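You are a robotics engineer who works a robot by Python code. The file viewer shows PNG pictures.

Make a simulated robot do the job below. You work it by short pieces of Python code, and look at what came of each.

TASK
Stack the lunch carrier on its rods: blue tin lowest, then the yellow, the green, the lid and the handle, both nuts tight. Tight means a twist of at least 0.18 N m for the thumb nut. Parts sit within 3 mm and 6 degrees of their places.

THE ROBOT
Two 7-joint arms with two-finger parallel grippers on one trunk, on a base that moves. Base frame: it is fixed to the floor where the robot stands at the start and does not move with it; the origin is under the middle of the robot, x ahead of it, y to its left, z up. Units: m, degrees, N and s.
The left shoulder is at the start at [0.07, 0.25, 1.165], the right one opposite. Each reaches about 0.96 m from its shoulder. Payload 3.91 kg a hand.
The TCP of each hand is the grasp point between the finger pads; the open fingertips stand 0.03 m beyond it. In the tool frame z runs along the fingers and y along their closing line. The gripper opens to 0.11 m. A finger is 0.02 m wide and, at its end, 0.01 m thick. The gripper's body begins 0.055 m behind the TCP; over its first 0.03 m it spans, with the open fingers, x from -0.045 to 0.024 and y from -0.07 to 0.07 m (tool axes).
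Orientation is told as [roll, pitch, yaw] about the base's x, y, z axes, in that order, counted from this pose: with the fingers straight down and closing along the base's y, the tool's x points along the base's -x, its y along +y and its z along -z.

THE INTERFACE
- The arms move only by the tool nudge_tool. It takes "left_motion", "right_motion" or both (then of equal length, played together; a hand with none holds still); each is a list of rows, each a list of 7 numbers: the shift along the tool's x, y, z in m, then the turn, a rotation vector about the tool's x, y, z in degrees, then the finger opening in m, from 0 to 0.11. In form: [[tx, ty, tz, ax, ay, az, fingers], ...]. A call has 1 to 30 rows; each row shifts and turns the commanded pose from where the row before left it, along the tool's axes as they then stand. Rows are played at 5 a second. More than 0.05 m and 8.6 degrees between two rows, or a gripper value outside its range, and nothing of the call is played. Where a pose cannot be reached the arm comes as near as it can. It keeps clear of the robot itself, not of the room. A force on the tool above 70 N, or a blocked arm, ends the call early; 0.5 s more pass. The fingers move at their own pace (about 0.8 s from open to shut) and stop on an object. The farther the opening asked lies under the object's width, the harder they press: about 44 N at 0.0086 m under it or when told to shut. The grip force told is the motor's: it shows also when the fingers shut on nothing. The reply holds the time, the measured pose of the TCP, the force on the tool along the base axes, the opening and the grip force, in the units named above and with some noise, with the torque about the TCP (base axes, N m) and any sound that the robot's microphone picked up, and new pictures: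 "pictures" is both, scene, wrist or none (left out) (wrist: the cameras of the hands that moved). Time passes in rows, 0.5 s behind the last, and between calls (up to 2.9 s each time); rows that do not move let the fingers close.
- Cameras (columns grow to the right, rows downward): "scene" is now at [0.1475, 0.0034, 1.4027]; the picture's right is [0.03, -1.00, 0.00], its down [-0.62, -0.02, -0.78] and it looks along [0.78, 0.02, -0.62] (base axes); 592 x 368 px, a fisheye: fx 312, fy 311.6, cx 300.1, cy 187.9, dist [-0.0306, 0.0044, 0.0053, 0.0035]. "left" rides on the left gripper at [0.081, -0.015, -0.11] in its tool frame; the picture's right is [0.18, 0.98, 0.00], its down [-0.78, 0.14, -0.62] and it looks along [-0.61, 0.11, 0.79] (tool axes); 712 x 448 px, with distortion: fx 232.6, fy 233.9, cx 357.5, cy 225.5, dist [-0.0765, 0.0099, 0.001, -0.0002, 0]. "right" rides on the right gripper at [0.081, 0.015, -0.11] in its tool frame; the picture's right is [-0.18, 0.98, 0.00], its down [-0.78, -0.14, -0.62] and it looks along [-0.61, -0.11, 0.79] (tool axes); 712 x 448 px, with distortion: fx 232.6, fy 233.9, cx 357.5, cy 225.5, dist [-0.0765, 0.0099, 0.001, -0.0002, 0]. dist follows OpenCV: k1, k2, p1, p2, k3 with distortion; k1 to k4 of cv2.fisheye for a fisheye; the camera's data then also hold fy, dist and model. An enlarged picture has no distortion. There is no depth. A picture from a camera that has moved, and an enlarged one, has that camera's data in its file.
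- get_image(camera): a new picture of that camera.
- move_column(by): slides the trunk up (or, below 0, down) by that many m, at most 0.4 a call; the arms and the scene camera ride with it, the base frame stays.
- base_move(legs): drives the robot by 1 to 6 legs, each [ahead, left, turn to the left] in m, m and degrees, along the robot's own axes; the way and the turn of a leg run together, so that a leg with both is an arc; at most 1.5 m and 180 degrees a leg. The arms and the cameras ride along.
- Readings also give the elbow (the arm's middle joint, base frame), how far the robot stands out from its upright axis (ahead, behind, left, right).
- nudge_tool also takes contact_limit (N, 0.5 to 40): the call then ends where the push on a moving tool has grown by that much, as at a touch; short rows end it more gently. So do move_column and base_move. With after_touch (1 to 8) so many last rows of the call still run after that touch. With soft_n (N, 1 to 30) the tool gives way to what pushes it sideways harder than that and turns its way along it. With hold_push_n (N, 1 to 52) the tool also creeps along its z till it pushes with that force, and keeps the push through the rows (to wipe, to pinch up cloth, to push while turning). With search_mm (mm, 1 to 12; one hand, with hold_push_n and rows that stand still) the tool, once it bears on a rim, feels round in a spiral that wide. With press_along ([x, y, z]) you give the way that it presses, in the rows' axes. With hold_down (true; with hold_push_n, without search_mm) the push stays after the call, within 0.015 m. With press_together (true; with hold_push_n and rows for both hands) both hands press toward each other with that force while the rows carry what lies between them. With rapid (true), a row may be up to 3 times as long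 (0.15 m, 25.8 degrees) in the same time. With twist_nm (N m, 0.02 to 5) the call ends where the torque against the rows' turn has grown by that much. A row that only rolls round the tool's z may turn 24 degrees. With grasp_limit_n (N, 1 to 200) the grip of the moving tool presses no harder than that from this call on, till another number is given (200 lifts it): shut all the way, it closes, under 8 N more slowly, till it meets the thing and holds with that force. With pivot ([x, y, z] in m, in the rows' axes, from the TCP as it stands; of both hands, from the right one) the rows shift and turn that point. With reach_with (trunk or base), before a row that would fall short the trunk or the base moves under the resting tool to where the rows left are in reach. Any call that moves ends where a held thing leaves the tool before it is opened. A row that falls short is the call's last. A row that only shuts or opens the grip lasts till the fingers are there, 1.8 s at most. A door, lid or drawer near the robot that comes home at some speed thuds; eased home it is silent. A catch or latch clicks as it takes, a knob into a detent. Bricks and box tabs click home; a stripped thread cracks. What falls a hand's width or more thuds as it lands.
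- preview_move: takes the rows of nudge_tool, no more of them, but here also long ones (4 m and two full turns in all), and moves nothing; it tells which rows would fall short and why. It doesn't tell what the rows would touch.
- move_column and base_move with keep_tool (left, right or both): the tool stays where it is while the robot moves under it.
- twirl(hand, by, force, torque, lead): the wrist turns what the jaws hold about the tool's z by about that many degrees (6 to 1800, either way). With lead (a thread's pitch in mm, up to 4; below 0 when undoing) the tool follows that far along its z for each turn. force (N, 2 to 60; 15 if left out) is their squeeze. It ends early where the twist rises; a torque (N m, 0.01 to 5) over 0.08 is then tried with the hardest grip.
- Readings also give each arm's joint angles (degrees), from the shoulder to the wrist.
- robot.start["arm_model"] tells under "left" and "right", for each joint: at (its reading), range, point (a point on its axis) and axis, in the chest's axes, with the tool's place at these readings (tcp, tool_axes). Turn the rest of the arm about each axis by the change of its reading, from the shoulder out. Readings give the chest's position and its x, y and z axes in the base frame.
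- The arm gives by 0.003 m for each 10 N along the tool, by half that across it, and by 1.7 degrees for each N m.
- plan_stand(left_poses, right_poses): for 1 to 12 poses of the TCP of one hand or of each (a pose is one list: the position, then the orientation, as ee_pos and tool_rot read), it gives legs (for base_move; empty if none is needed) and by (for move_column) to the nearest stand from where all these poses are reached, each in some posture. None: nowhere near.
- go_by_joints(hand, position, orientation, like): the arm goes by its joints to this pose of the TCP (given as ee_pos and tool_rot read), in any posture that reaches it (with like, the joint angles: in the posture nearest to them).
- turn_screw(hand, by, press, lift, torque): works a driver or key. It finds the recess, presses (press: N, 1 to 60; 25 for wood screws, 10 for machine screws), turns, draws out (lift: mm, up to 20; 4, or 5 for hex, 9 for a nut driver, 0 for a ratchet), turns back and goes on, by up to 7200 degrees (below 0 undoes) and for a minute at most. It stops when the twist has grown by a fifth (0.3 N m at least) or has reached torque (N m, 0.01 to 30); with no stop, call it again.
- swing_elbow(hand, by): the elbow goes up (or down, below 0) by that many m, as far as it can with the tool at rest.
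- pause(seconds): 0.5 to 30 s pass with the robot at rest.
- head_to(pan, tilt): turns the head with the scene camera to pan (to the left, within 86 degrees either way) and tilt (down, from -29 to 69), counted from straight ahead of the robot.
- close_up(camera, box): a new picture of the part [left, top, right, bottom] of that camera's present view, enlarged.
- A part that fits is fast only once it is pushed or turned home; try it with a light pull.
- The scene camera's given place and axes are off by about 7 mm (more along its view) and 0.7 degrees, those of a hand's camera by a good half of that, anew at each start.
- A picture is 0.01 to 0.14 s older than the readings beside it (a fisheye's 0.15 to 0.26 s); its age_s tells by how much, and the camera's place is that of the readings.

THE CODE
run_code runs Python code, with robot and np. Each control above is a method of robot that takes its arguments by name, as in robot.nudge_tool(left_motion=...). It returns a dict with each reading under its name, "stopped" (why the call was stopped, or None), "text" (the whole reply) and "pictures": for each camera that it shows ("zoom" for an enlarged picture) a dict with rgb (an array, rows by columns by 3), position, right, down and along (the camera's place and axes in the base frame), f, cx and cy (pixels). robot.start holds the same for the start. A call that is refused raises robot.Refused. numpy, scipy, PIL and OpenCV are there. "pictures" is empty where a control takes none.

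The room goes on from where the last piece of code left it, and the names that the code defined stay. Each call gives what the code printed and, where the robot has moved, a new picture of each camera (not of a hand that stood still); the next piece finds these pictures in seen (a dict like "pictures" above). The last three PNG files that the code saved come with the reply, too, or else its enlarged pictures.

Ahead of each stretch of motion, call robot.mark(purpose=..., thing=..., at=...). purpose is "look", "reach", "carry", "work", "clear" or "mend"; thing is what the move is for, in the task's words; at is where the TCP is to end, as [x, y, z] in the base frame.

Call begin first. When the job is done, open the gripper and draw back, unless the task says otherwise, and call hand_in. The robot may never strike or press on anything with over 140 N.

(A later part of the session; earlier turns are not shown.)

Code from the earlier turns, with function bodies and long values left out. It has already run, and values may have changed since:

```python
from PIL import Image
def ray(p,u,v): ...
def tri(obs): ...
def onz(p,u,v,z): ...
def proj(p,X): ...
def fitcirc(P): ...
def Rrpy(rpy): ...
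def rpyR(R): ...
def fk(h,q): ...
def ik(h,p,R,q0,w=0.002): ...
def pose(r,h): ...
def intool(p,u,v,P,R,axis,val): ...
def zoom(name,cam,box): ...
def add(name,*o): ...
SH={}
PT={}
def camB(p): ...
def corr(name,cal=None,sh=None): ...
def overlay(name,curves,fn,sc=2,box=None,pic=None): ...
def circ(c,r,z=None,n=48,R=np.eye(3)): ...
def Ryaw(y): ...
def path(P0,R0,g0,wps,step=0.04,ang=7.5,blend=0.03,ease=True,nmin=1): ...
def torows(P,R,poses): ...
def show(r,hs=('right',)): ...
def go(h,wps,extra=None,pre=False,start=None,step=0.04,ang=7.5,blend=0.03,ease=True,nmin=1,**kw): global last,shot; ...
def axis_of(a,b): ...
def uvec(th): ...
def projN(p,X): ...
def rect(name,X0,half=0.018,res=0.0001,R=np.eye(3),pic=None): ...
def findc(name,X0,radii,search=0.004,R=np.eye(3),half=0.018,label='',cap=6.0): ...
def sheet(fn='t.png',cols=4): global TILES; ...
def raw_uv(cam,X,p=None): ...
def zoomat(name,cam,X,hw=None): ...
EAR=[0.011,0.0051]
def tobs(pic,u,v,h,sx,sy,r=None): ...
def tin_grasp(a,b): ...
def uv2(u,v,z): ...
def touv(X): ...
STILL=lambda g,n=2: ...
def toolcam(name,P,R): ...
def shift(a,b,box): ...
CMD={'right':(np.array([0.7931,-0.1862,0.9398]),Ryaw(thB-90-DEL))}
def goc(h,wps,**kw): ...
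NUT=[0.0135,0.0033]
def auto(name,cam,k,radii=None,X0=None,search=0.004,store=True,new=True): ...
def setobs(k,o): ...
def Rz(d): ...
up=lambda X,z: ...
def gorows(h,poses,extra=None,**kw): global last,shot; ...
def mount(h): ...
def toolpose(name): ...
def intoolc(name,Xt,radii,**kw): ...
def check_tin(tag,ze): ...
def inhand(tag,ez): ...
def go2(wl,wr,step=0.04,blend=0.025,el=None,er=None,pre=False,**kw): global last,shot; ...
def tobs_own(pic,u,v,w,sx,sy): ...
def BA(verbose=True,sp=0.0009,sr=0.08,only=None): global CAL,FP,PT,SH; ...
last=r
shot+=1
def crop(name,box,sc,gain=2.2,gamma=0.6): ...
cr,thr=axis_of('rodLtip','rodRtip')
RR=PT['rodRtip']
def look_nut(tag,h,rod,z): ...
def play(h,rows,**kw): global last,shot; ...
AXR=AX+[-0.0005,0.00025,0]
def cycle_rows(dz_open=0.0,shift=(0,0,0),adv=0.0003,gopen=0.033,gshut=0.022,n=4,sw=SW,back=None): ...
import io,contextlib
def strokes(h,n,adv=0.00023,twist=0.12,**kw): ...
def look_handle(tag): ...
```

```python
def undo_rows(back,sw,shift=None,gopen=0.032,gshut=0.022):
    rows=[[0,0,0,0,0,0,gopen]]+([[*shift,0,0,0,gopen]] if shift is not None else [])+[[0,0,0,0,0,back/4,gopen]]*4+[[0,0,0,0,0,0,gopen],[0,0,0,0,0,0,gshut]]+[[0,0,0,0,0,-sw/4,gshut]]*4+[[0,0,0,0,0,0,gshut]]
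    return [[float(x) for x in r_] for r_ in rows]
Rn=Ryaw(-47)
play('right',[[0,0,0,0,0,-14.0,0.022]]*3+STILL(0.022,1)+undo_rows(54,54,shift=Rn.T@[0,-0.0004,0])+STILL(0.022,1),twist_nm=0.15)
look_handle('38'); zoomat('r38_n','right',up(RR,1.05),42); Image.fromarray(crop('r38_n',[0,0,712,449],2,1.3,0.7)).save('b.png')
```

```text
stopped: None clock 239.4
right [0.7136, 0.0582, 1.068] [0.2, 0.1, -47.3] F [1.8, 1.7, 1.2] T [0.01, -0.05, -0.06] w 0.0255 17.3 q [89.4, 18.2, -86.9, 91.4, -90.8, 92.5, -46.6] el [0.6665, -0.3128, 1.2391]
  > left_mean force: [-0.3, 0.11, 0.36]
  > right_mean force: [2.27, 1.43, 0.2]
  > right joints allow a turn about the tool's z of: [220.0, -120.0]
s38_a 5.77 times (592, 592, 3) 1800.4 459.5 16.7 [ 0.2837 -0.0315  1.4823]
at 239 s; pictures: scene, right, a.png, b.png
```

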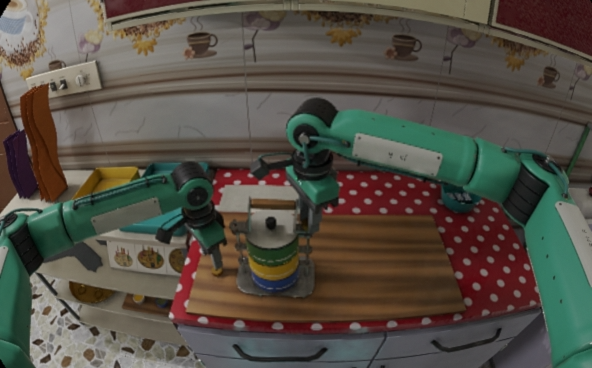

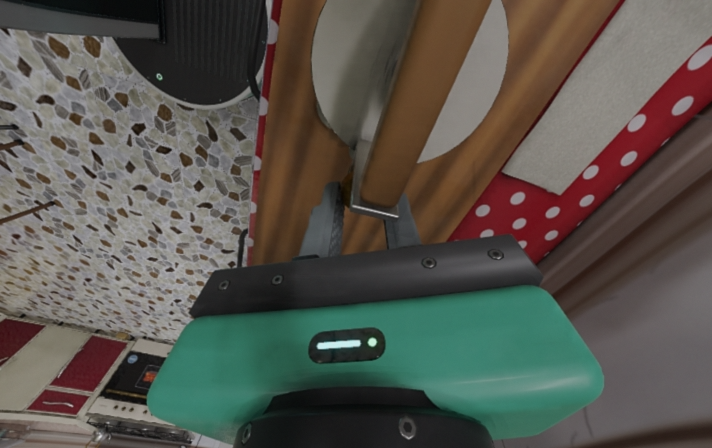

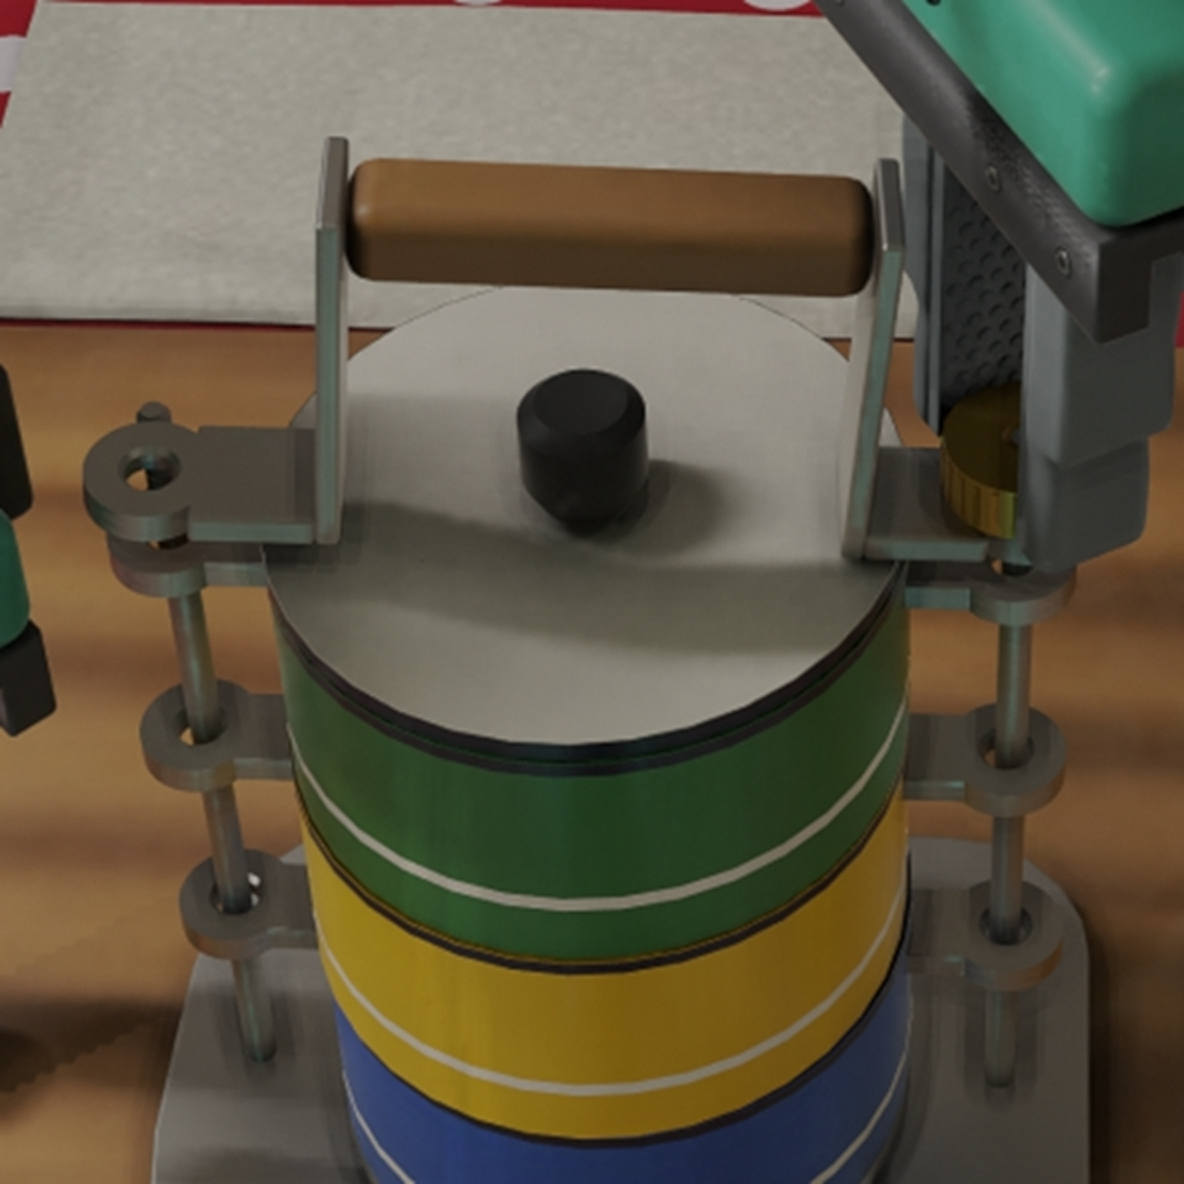

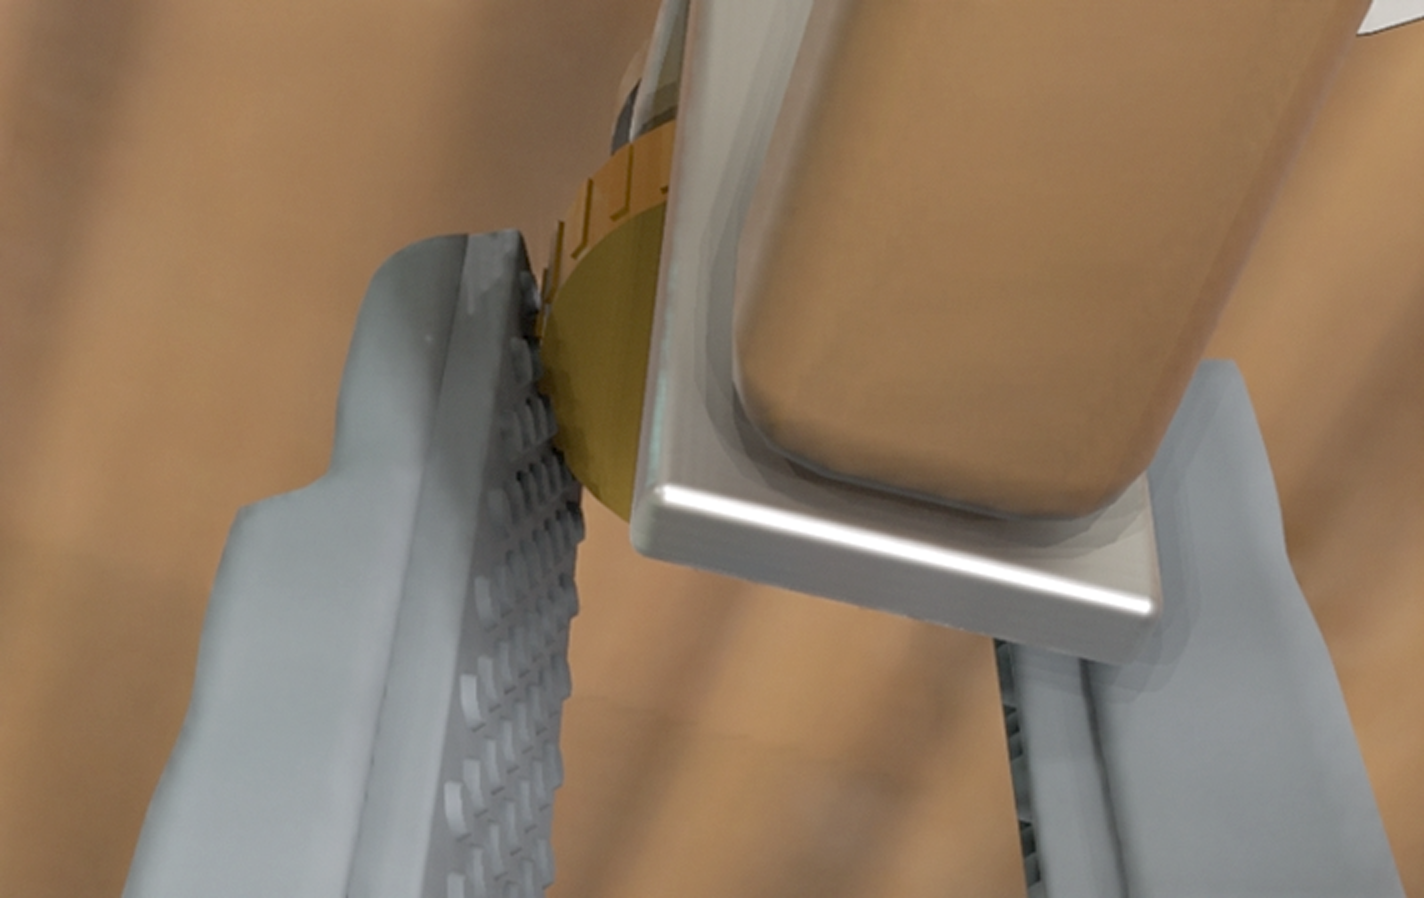

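```python
def undo_to(h,ranges):
    rows=[]; y=rpyR(CMD[h][1])[2]
    for a,b in ranges:
        rows+=undo_rows(y-a,b-a); y=b
    with contextlib.redirect_stdout(io.StringIO()): r=play(h,rows,twist_nm=0.15)
    print(r['clock'],r[h+'_ee_pos'],r[h+'_tool_rot'],'F',r[h+'_wrist_force'],'T',r[h+'_wrist_torque'],r['stopped']); return r
for rg in ([(-103,-42),(-104,-41)],[(-105,-40),(-106,-39)],[(-107,-38),(-108,-38)]):
    if undo_to('right',rg)['stopped']: break
look_handle('39'); zoomat('r39_n','right',up(RR,1.05),42); Image.fromarray(crop('r39_n',[0,0,712,449],2,1.3,0.7)).save('b.png')
```

```text
245.9 [0.7155, 0.0587, 1.0682] [0.1, 0.3, -40.8] F [2.7, 1.0, 0.7] T [0.07, -0.04, -0.04] None
252.3 [0.7152, 0.0586, 1.0682] [0.5, 0.0, -38.9] F [2.1, 1.2, 3.0] T [0.01, -0.01, -0.01] None
258.8 [0.7126, 0.0585, 1.0672] [0.3, 0.2, -37.8] F [1.5, 3.6, 0.2] T [0.01, -0.04, -0.03] None
s39_a 5.77 times (592, 592, 3) 1800.4 459.5 16.7 [ 0.2831 -0.0314  1.4824]
at 259 s; pictures: scene, right, a.png, b.png
```

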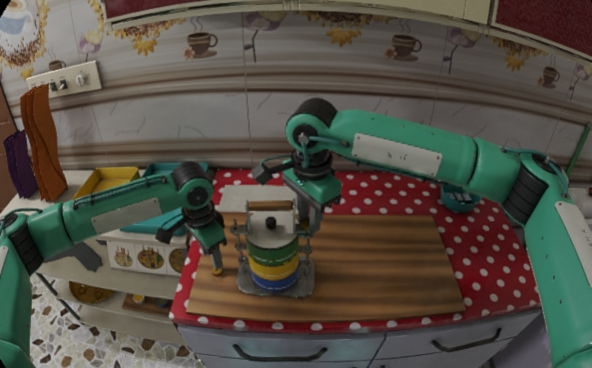

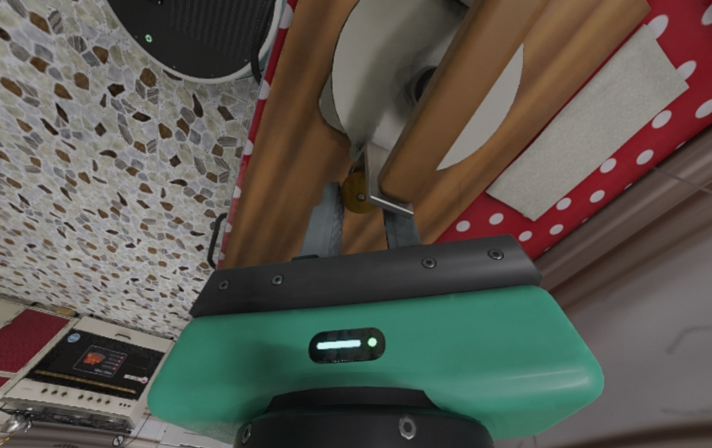

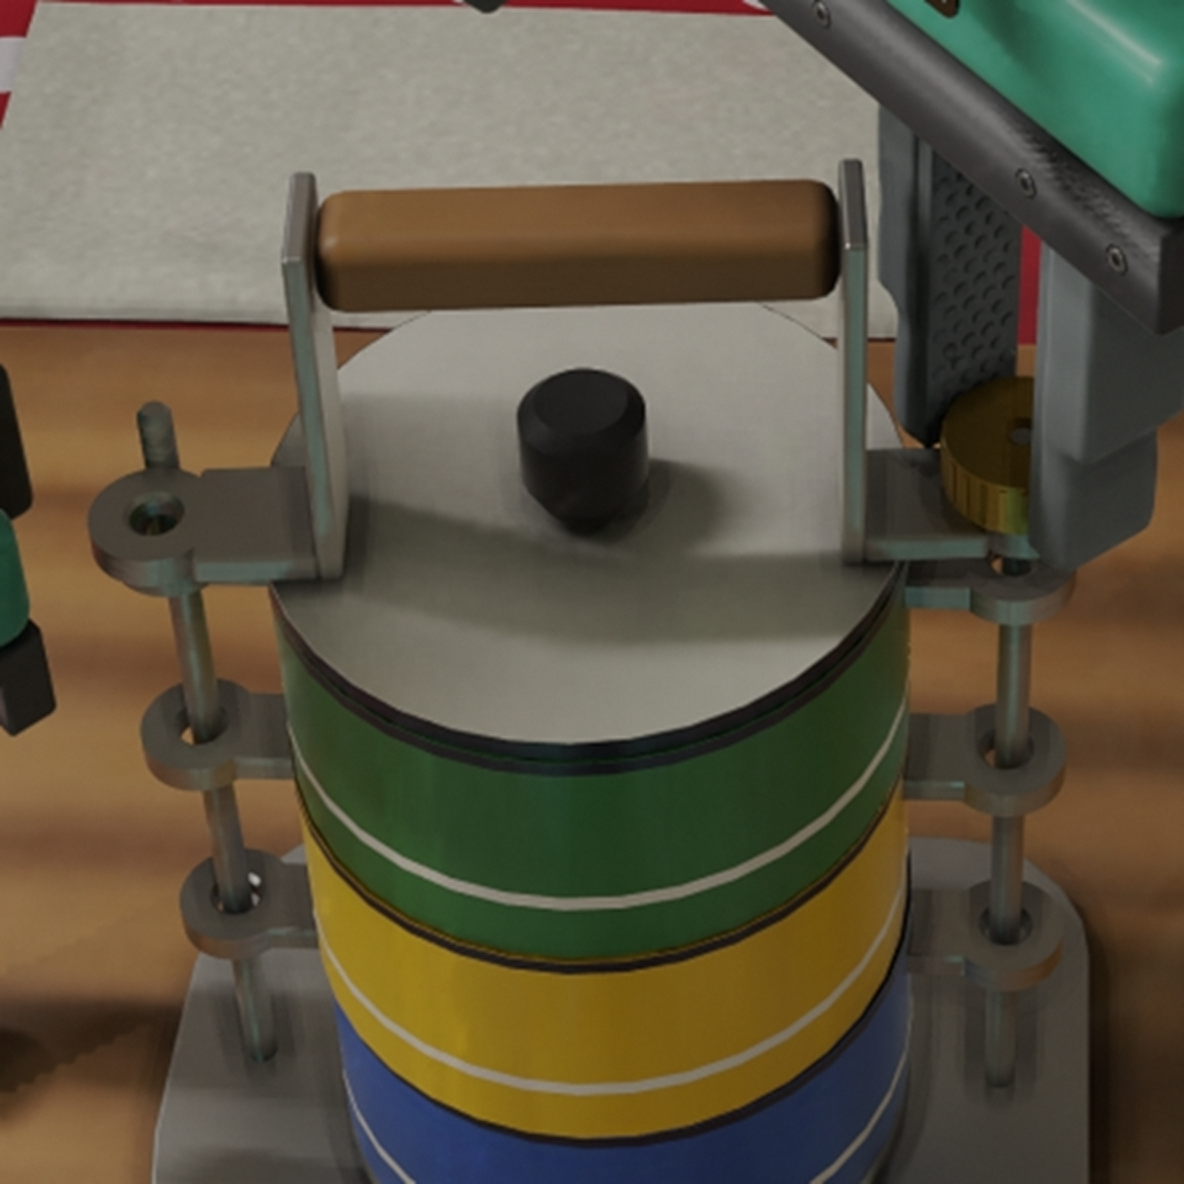

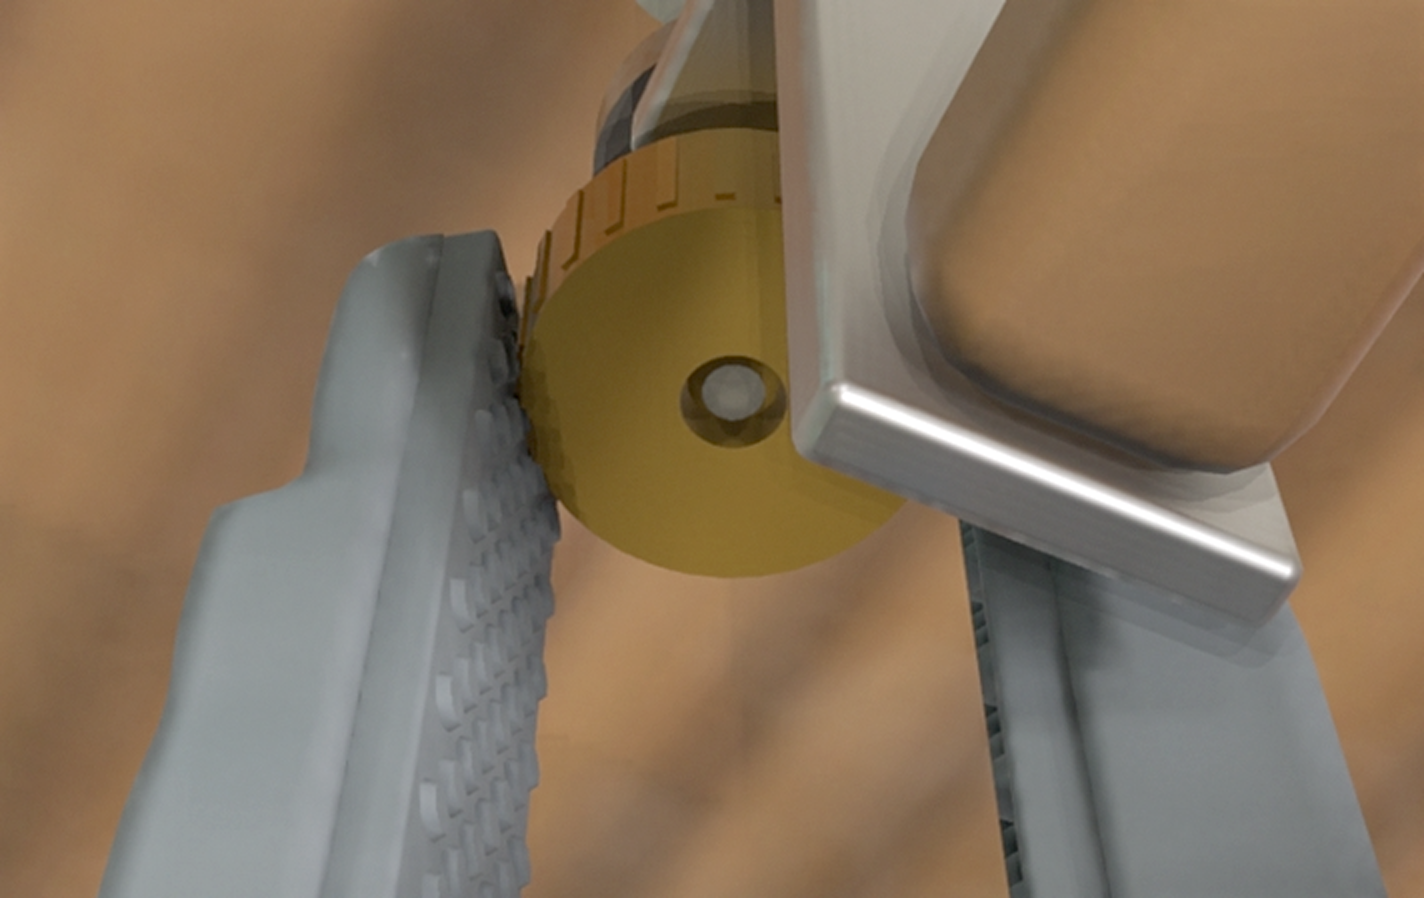

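```python
def hole_uv(n,uv):
    p=corr(n); o,X=findc(n,onz(p,uv[0],uv[1],1.034),EAR,search=0.002); return o,X
for n,uv in (('s36_a',(151/2,455/2)),('s38_a',(150/2,467/2)),('s39_a',(156/2,514/2))):
    o,X=hole_uv(n,uv); print(n,o,1000*touv(X-PT['rodLtip']))
undo_to('right',[(-109,-38),(-109,-38)])
look_handle('40'); o,X=hole_uv('s40_a',(156/2,514/2)); print(o,1000*touv(X-PT['rodLtip'])); TILES=[]
zoomat('r40_n','right',up(RR,1.05),42); Image.fromarray(crop('r40_n',[0,0,712,449],2,1.3,0.7)).save('b.png')
```

```text
s36_a ('s36_a', 73.01663534979946, 228.12396166034134) [  1.2881   1.4912 -12.2406]
s38_a ('s38_a', 73.37815588131173, 233.1761863790905) [ -0.7972   1.3432 -12.2406]
s39_a ('s39_a', 76.20304482714073, 256.4051449607047) [-11.8419  -1.5523 -12.2406]
265.6 [0.7125, 0.0591, 1.0676] [0.4, 0.2, -37.7] F [3.8, 0.5, 2.4] T [-0.01, -0.04, -0.03] None
s40_a 5.77 times (592, 592, 3) 1800.4 459.5 16.7 [ 0.2832 -0.0317  1.481 ]
('s40_a', 76.28922031735851, 255.7257455536453) [-12.9257  -2.1386 -12.2406]
at 266 s; pictures: scene, a.png, b.png
```

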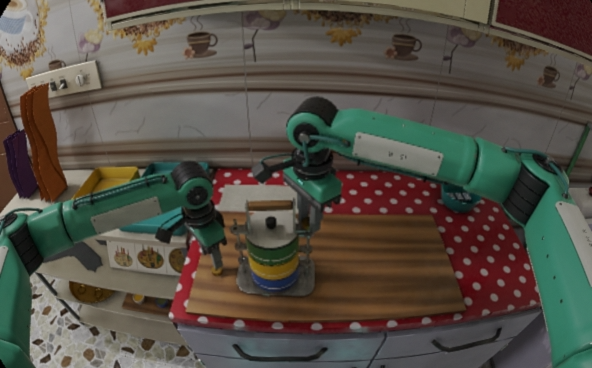

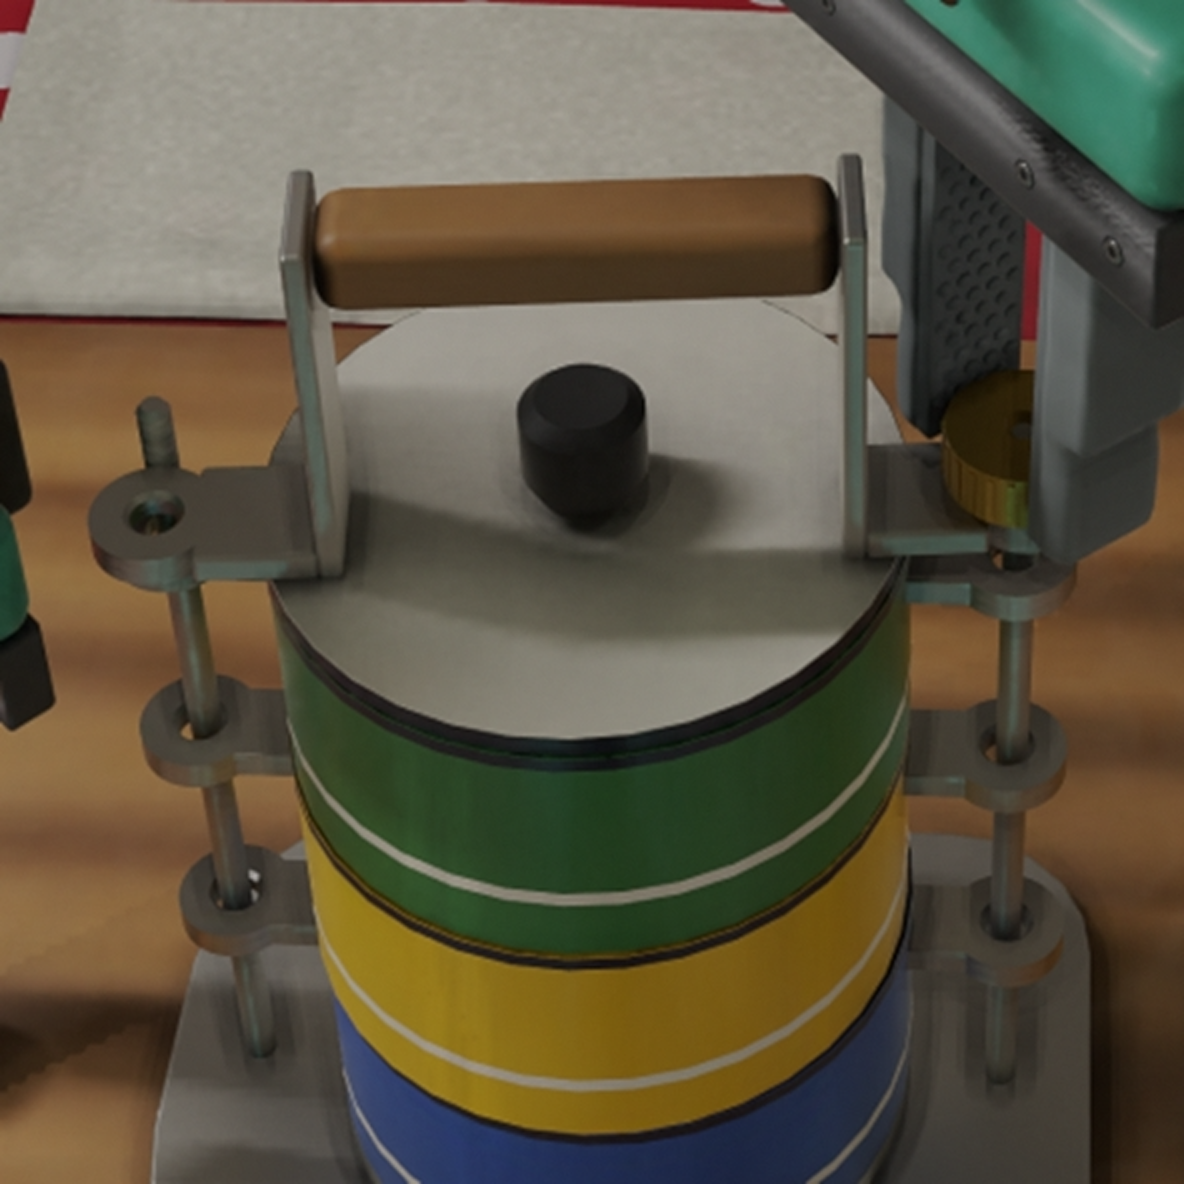

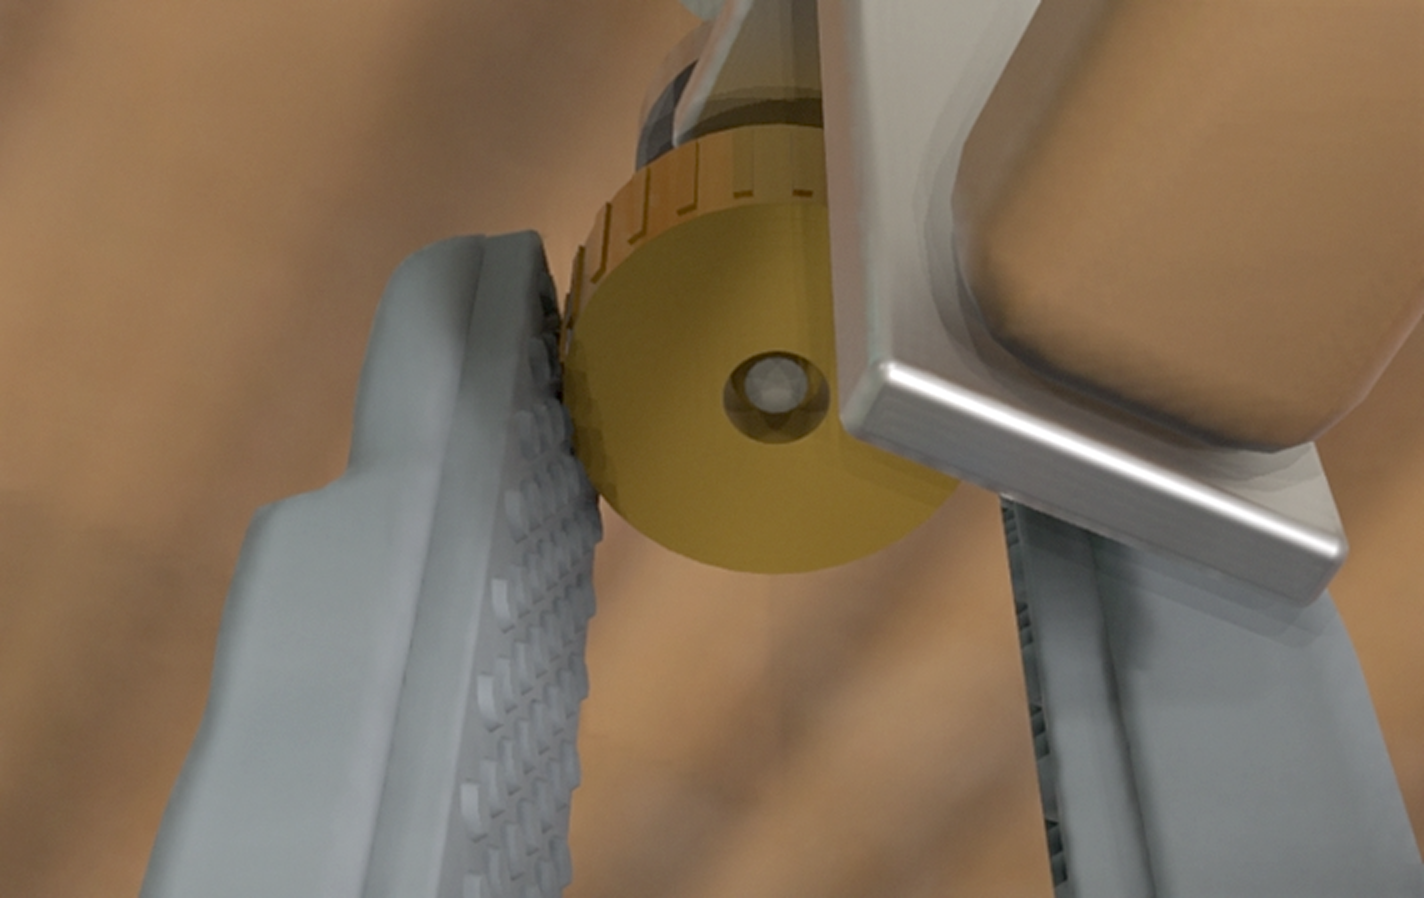

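```python
P,R=CMD['right']; RCMD_NUT=(P.copy(),R.copy()); print(P,rpyR(R))
robot.mark(purpose='mend',thing='handle',at=up(cr,1.1035).tolist())
play('right',[[0,0,0,0,0,0,0.036]])
cH2=cr+uv2(-0.006,-0.0015,0); yH2=thr+5.2-90
a=touv(P)
wr=[(up(P,1.092),None,0.036),(uv2(0.70,-0.25,1.105),Ryaw(thr-50),0.04)]
Pl=CMD['left'][0]
wl=[(up(Pl,1.10),None,0.045),(uv2(0.705,0.085,1.15),Ryaw(-55)),(up(cH2,1.15),Ryaw(yH2)),(up(cH2,1.135),None)]
go2(wl,wr,pre=True,step=0.03,blend=0.008)
go2(wl,wr,step=0.03,blend=0.008,el=STILL(0.045,2),er=STILL(0.04,2))
zoomat('l42_a','left',up(PT['rodLtip'],1.04),36); zoom('l42_b','left',[290,60,440,250]); look_handle('42')
Image.fromarray(crop('l42_a',[0,0,712,449],2,1.0,0.8)).save('b.png'); overlay('l42_b',[],'c.png',2);
```

```text
[0.7123 0.0568 1.0675] [  0.3372   0.2938 -38.    ]
stopped: None clock 266.6
right [0.7129, 0.0589, 1.0676] [0.4, 0.3, -37.6] F [-0.9, -0.4, 0.8] T [-0.01, 0.02, 0.03] w 0.0361 0.0 q [89.4, 18.2, -86.6, 91.3, -90.7, 92.6, -56.4] el [0.663, -0.3118, 1.2414]
  > left_mean force: [-0.14, 0.26, 0.26]
  > right_mean force: [0.03, 0.23, 0.35]
  > right joints allow a turn about the tool's z of: [230.0, -110.0]
14 every row is in reach
stopped: None clock 270.5
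left [0.69, 0.1295, 1.1351] [-0.2, -0.2, -72.7] F [-0.8, -0.4, -0.6] T [0.03, -0.01, -0.03] w 0.0442 0.1 q [90.8, 25.8, -79.0, 96.3, 92.0, -101.0, -14.9] el [0.476, 0.425, 1.2559]
right [0.7384, -0.0842, 1.1046] [0.2, 0.1, -37.6] F [0.0, -0.6, -0.1] T [0.03, 0.03, 0.01] w 0.0395 0.1 q [91.7, 36.9, -84.6, 101.6, -87.5, 95.8, -64.5] el [0.6357, -0.4405, 1.2551]
  > left_mean force: [-0.02, -0.16, -0.17]
  > right_mean force: [0.07, 0.14, 0.05]
  > left joints allow a turn about the tool's z of: [150.0, -190.0]
  > right joints allow a turn about the tool's z of: [240.0, -100.0]
left err mm [-1.0918  0.8604  0.1   ]
right err mm [ 0.1032  1.9268 -0.4   ]
l42_b 2.27 times (449, 712, 3) 527.3 337.5 393.1 [0.653  0.2031 1.2452]
s42_a 5.77 times (592, 592, 3) 1800.4 459.5 16.7 [ 0.2835 -0.0333  1.4837]
at 271 s; pictures: scene, right, left, a.png, b.png, c.png
```

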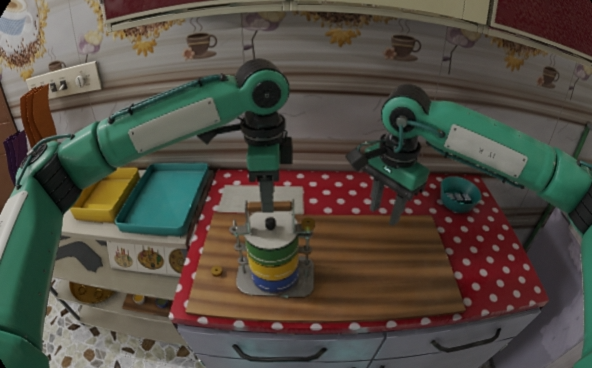

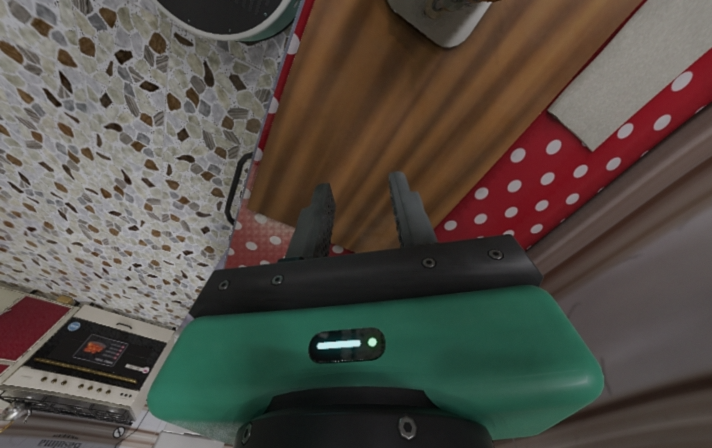

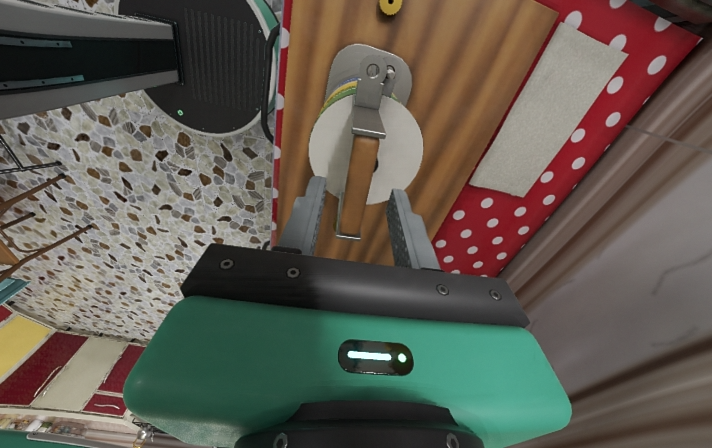

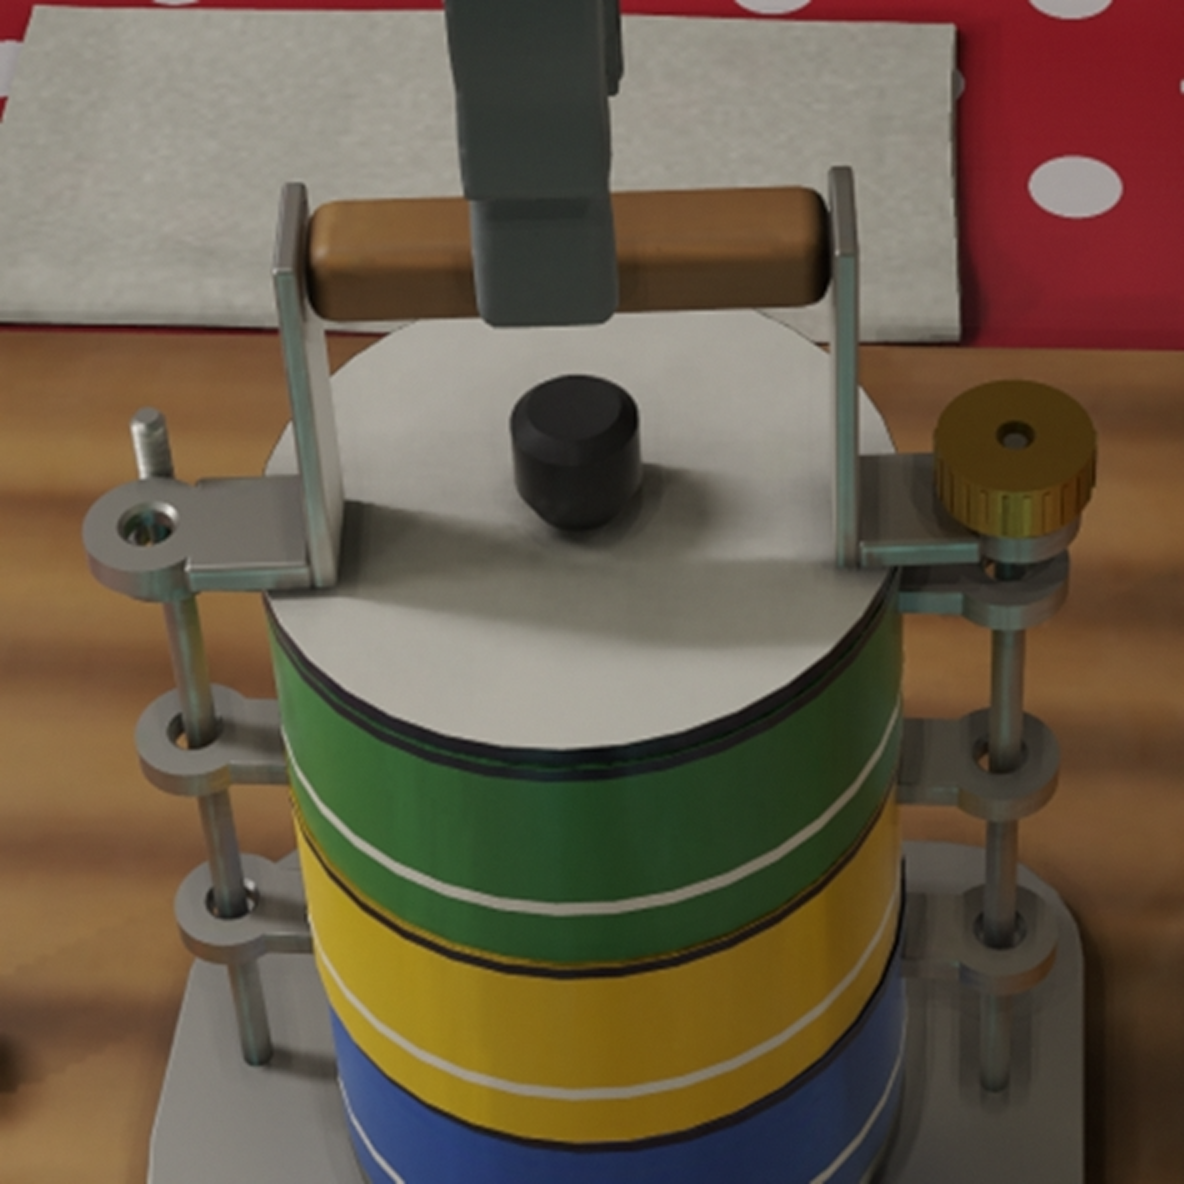

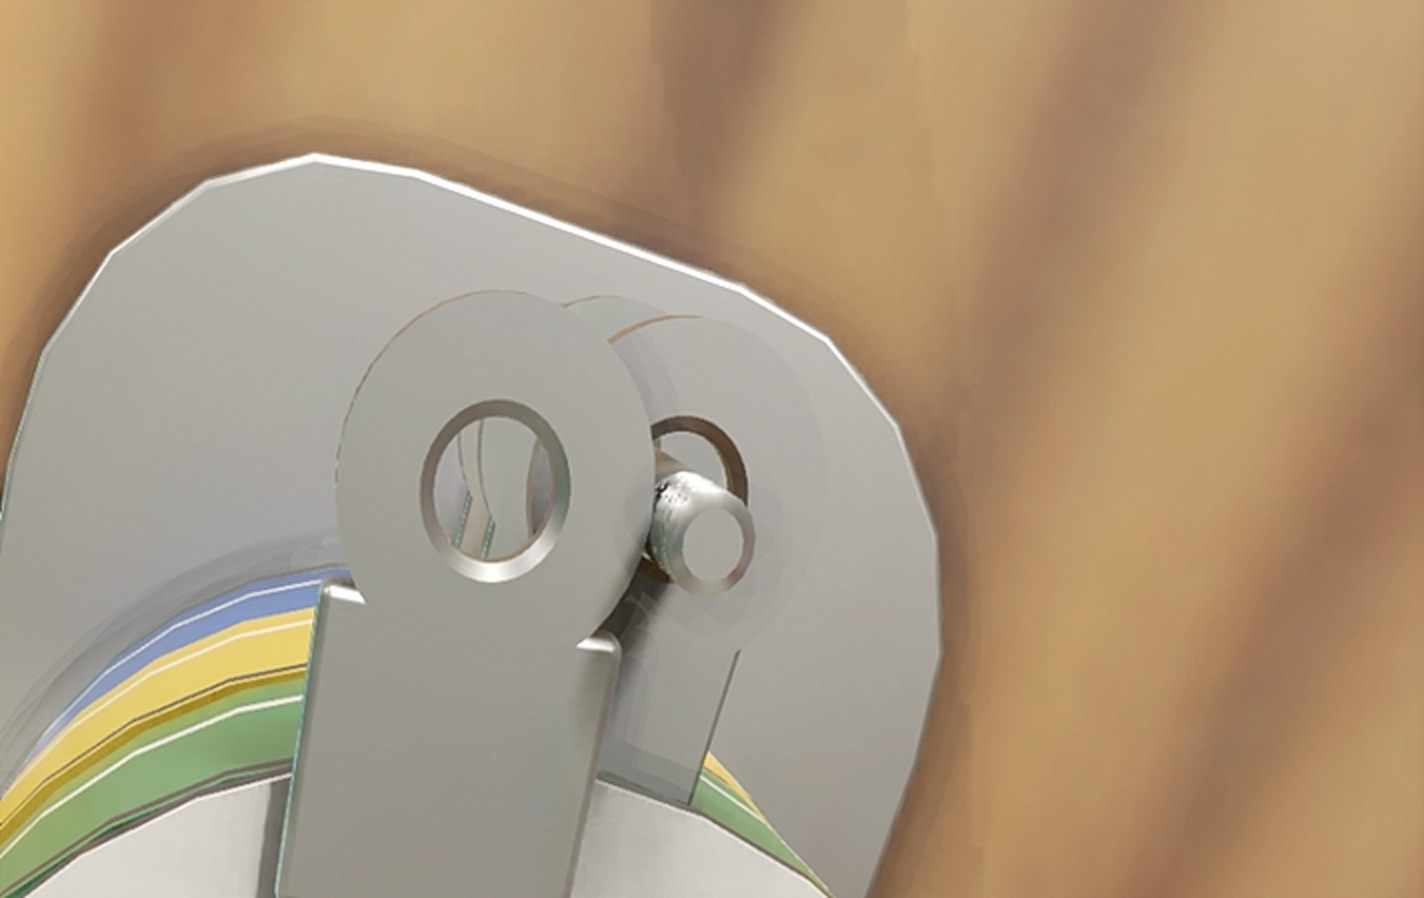

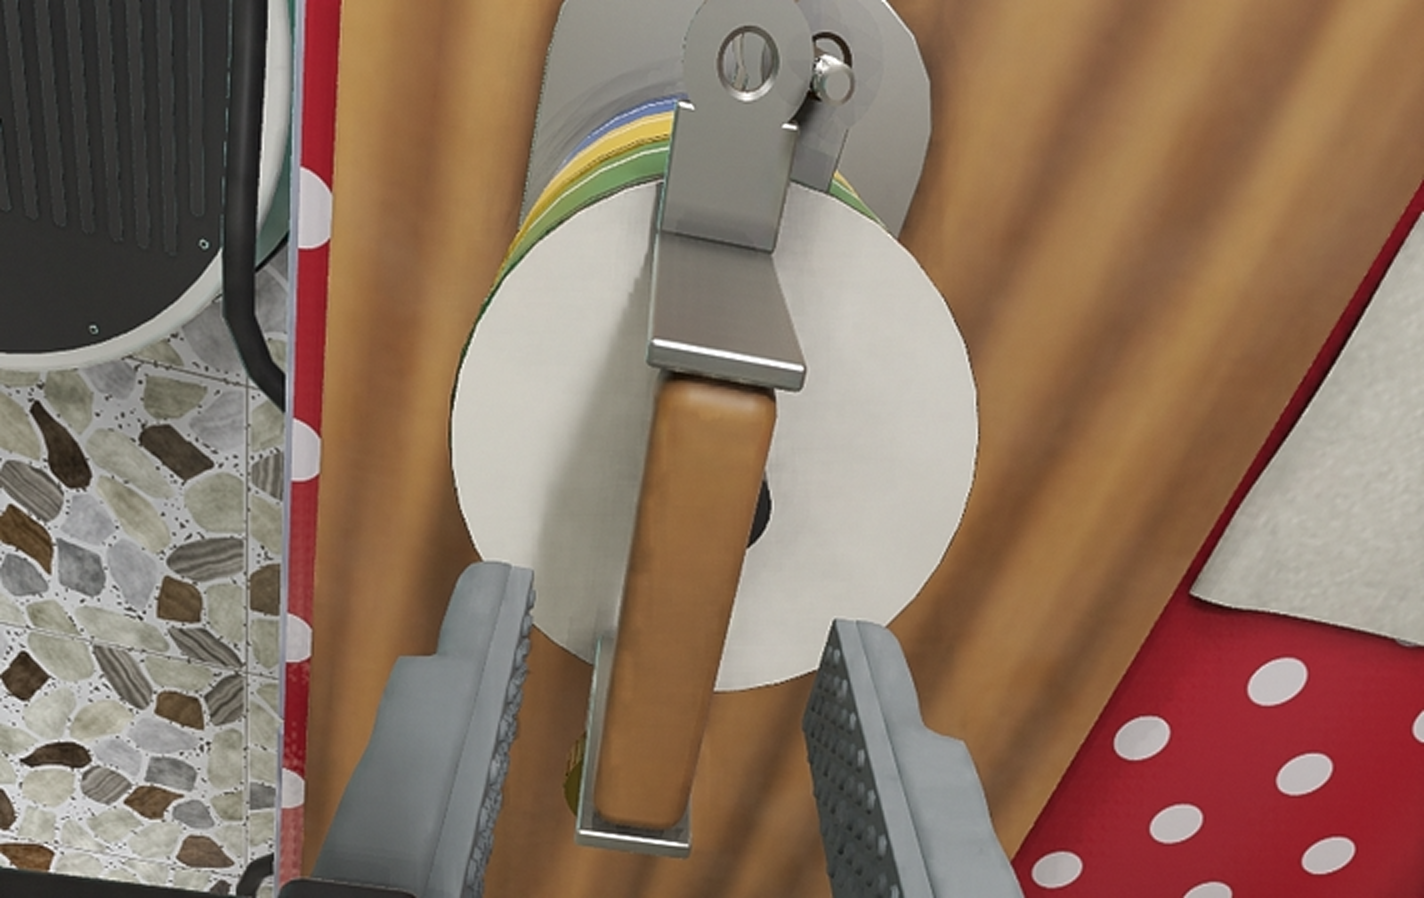

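```python
P,R=toolpose('l42_a'); print('tool',P,rpyR(R),'cmd',CMD['left'][0],rpyR(CMD['left'][1]))
p=corr('l42_a')
_,hl=findc('l42_a',onz(p,495/2,490/2,1.0337),EAR,search=0.002); _,tl=findc('l42_a',onz(p,714/2,544/2,1.0462),[0.002],search=0.002,half=0.009)
print('hole',R.T@(hl-P),'rodL',R.T@(tl-P),'hole-rod',1000*touv(hl-tl),'rod moved',1000*touv(tl-PT['rodLtip']))
p=corr('l42_b')
cs=[intool(p,u/2,v/2,P,R,2,P[2]-1.0995) for u,v in ((650,342),(804,366),(578,843),(690,857))]; print(cs)
ps=corr('s42_a')
_,tls=findc('s42_a',onz(ps,148/2,416/2,1.0462),[0.002],search=0.0015,half=0.009); _,nr=findc('s42_a',onz(ps,1015/2,435/2,1.0478),NUT,search=0.002); _,hs=findc('s42_a',onz(ps,148/2,523/2,1.0337),EAR,search=0.002)
print('scene rodL',1000*touv(tls-PT['rodLtip']),'rodR',1000*touv(nr-PT['rodRtip']),'hole-rod',1000*touv(hs-tls),np.linalg.norm((tls-nr)[:2]))
print('rod feet',[1000*touv(onz(ps,u/2,v/2,0.8667)-PT[k]) for u,v,k in ((258,1057,'rodLfoot'),(995,1084,'rodRfoot'))])
sheet(cols=5)
```

```text
tool [0.6914 0.1301 1.1353] [ -0.1495  -0.0696 -72.5356] cmd [0.6911 0.1286 1.135 ] [  0.       0.     -72.3754]
hole [ 0.0721 -0.0006  0.1015] rodL [0.0726 0.0132 0.0889] hole-rod [-13.7378  -1.5894 -12.5   ] rod moved [ 1.1306 -0.8306 -0.0406]
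[array([ 0.0428, -0.0113,  0.0358]), array([0.0435, 0.0099, 0.0358]), array([-0.0476, -0.0097,  0.0358]), array([-0.0474,  0.0115,  0.0358])]
scene rodL [ 0.8226 -0.5926 -0.0406] rodR [ 1.0556 -0.3944  1.5091] hole-rod [-13.3303  -1.1853 -12.5   ] 0.14780503402409412
rod feet [array([ 0.902 , -0.814 , -0.6079]), array([ 0.3702, -0.7646,  0.0522])]
at 271 s; pictures: t.png
```

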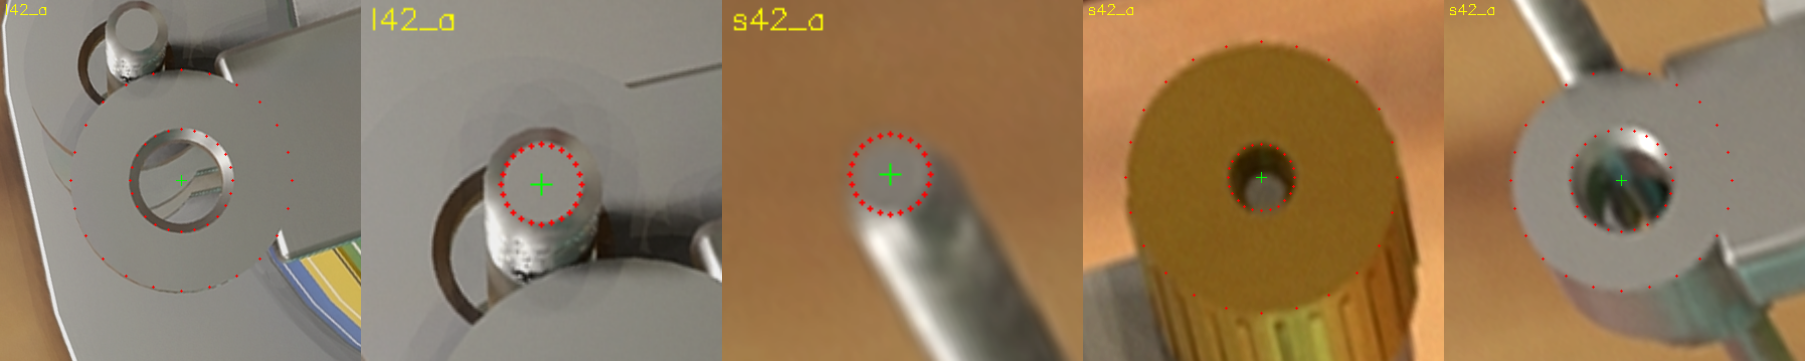

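```python
for k in ('rodLtip','rodRtip'): PT[k+'_old']=PT[k].copy()
RL=PT['rodLtip']+uv2(0.0009,-0.0007,0); RR=PT['rodRtip']+uv2(0.0008,-0.0005,0)
P,R=CMD['left']; G=up(P+R@[-0.0015,0.0006,0],1.1035)
goc('left',[(G,Rz(0.6)@R,0.03)],step=0.015,extra=STILL(0.0,4))
def handle_view(tag,z):
    n='l'+tag+'_a'; zoomat(n,'left',up(RL,1.045),36); P,R=toolpose(n); print('tool',P,rpyR(R))
    ht=intoolc(n,[0.074,-0.0006,z],EAR); hl=P+R@ht
    o,tl=findc(n,RL,[0.002],search=0.003,half=0.009)
    print('hole in tool',ht,'rodL in tool',R.T@(tl-P),'hole-rod',1000*touv(hl-tl)); sheet(); return ht,hl,tl
ht,hl,tl=handle_view('43',0.0702)
```

```text
stopped: None clock 272.7
left [0.6904, 0.128, 1.1035] [0.1, -0.1, -71.7] F [-0.5, -0.3, 0.5] T [-0.01, -0.01, 0.01] w 0.0174 44.3 q [88.2, 25.9, -80.3, 96.9, 89.2, -98.8, -14.1] el [0.4729, 0.426, 1.2368]
  > left_mean force: [0.16, 0.48, 0.35]
  > right_mean force: [0.07, 0.07, -0.15]
  > left joints allow a turn about the tool's z of: [150.0, -190.0]
err mm [-1.7178  0.6083  0.    ] deg [-0.0636 -0.1263  0.0755]
tool [0.6922 0.1278 1.1031] [  0.0922  -0.1139 -71.8558]
hole in tool [ 0.0737 -0.0005  0.0702] rodL in tool [0.0731 0.0096 0.0567] hole-rod [-10.1109  -0.3468 -13.5022]
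at 273 s; pictures: scene, left, t.png
```

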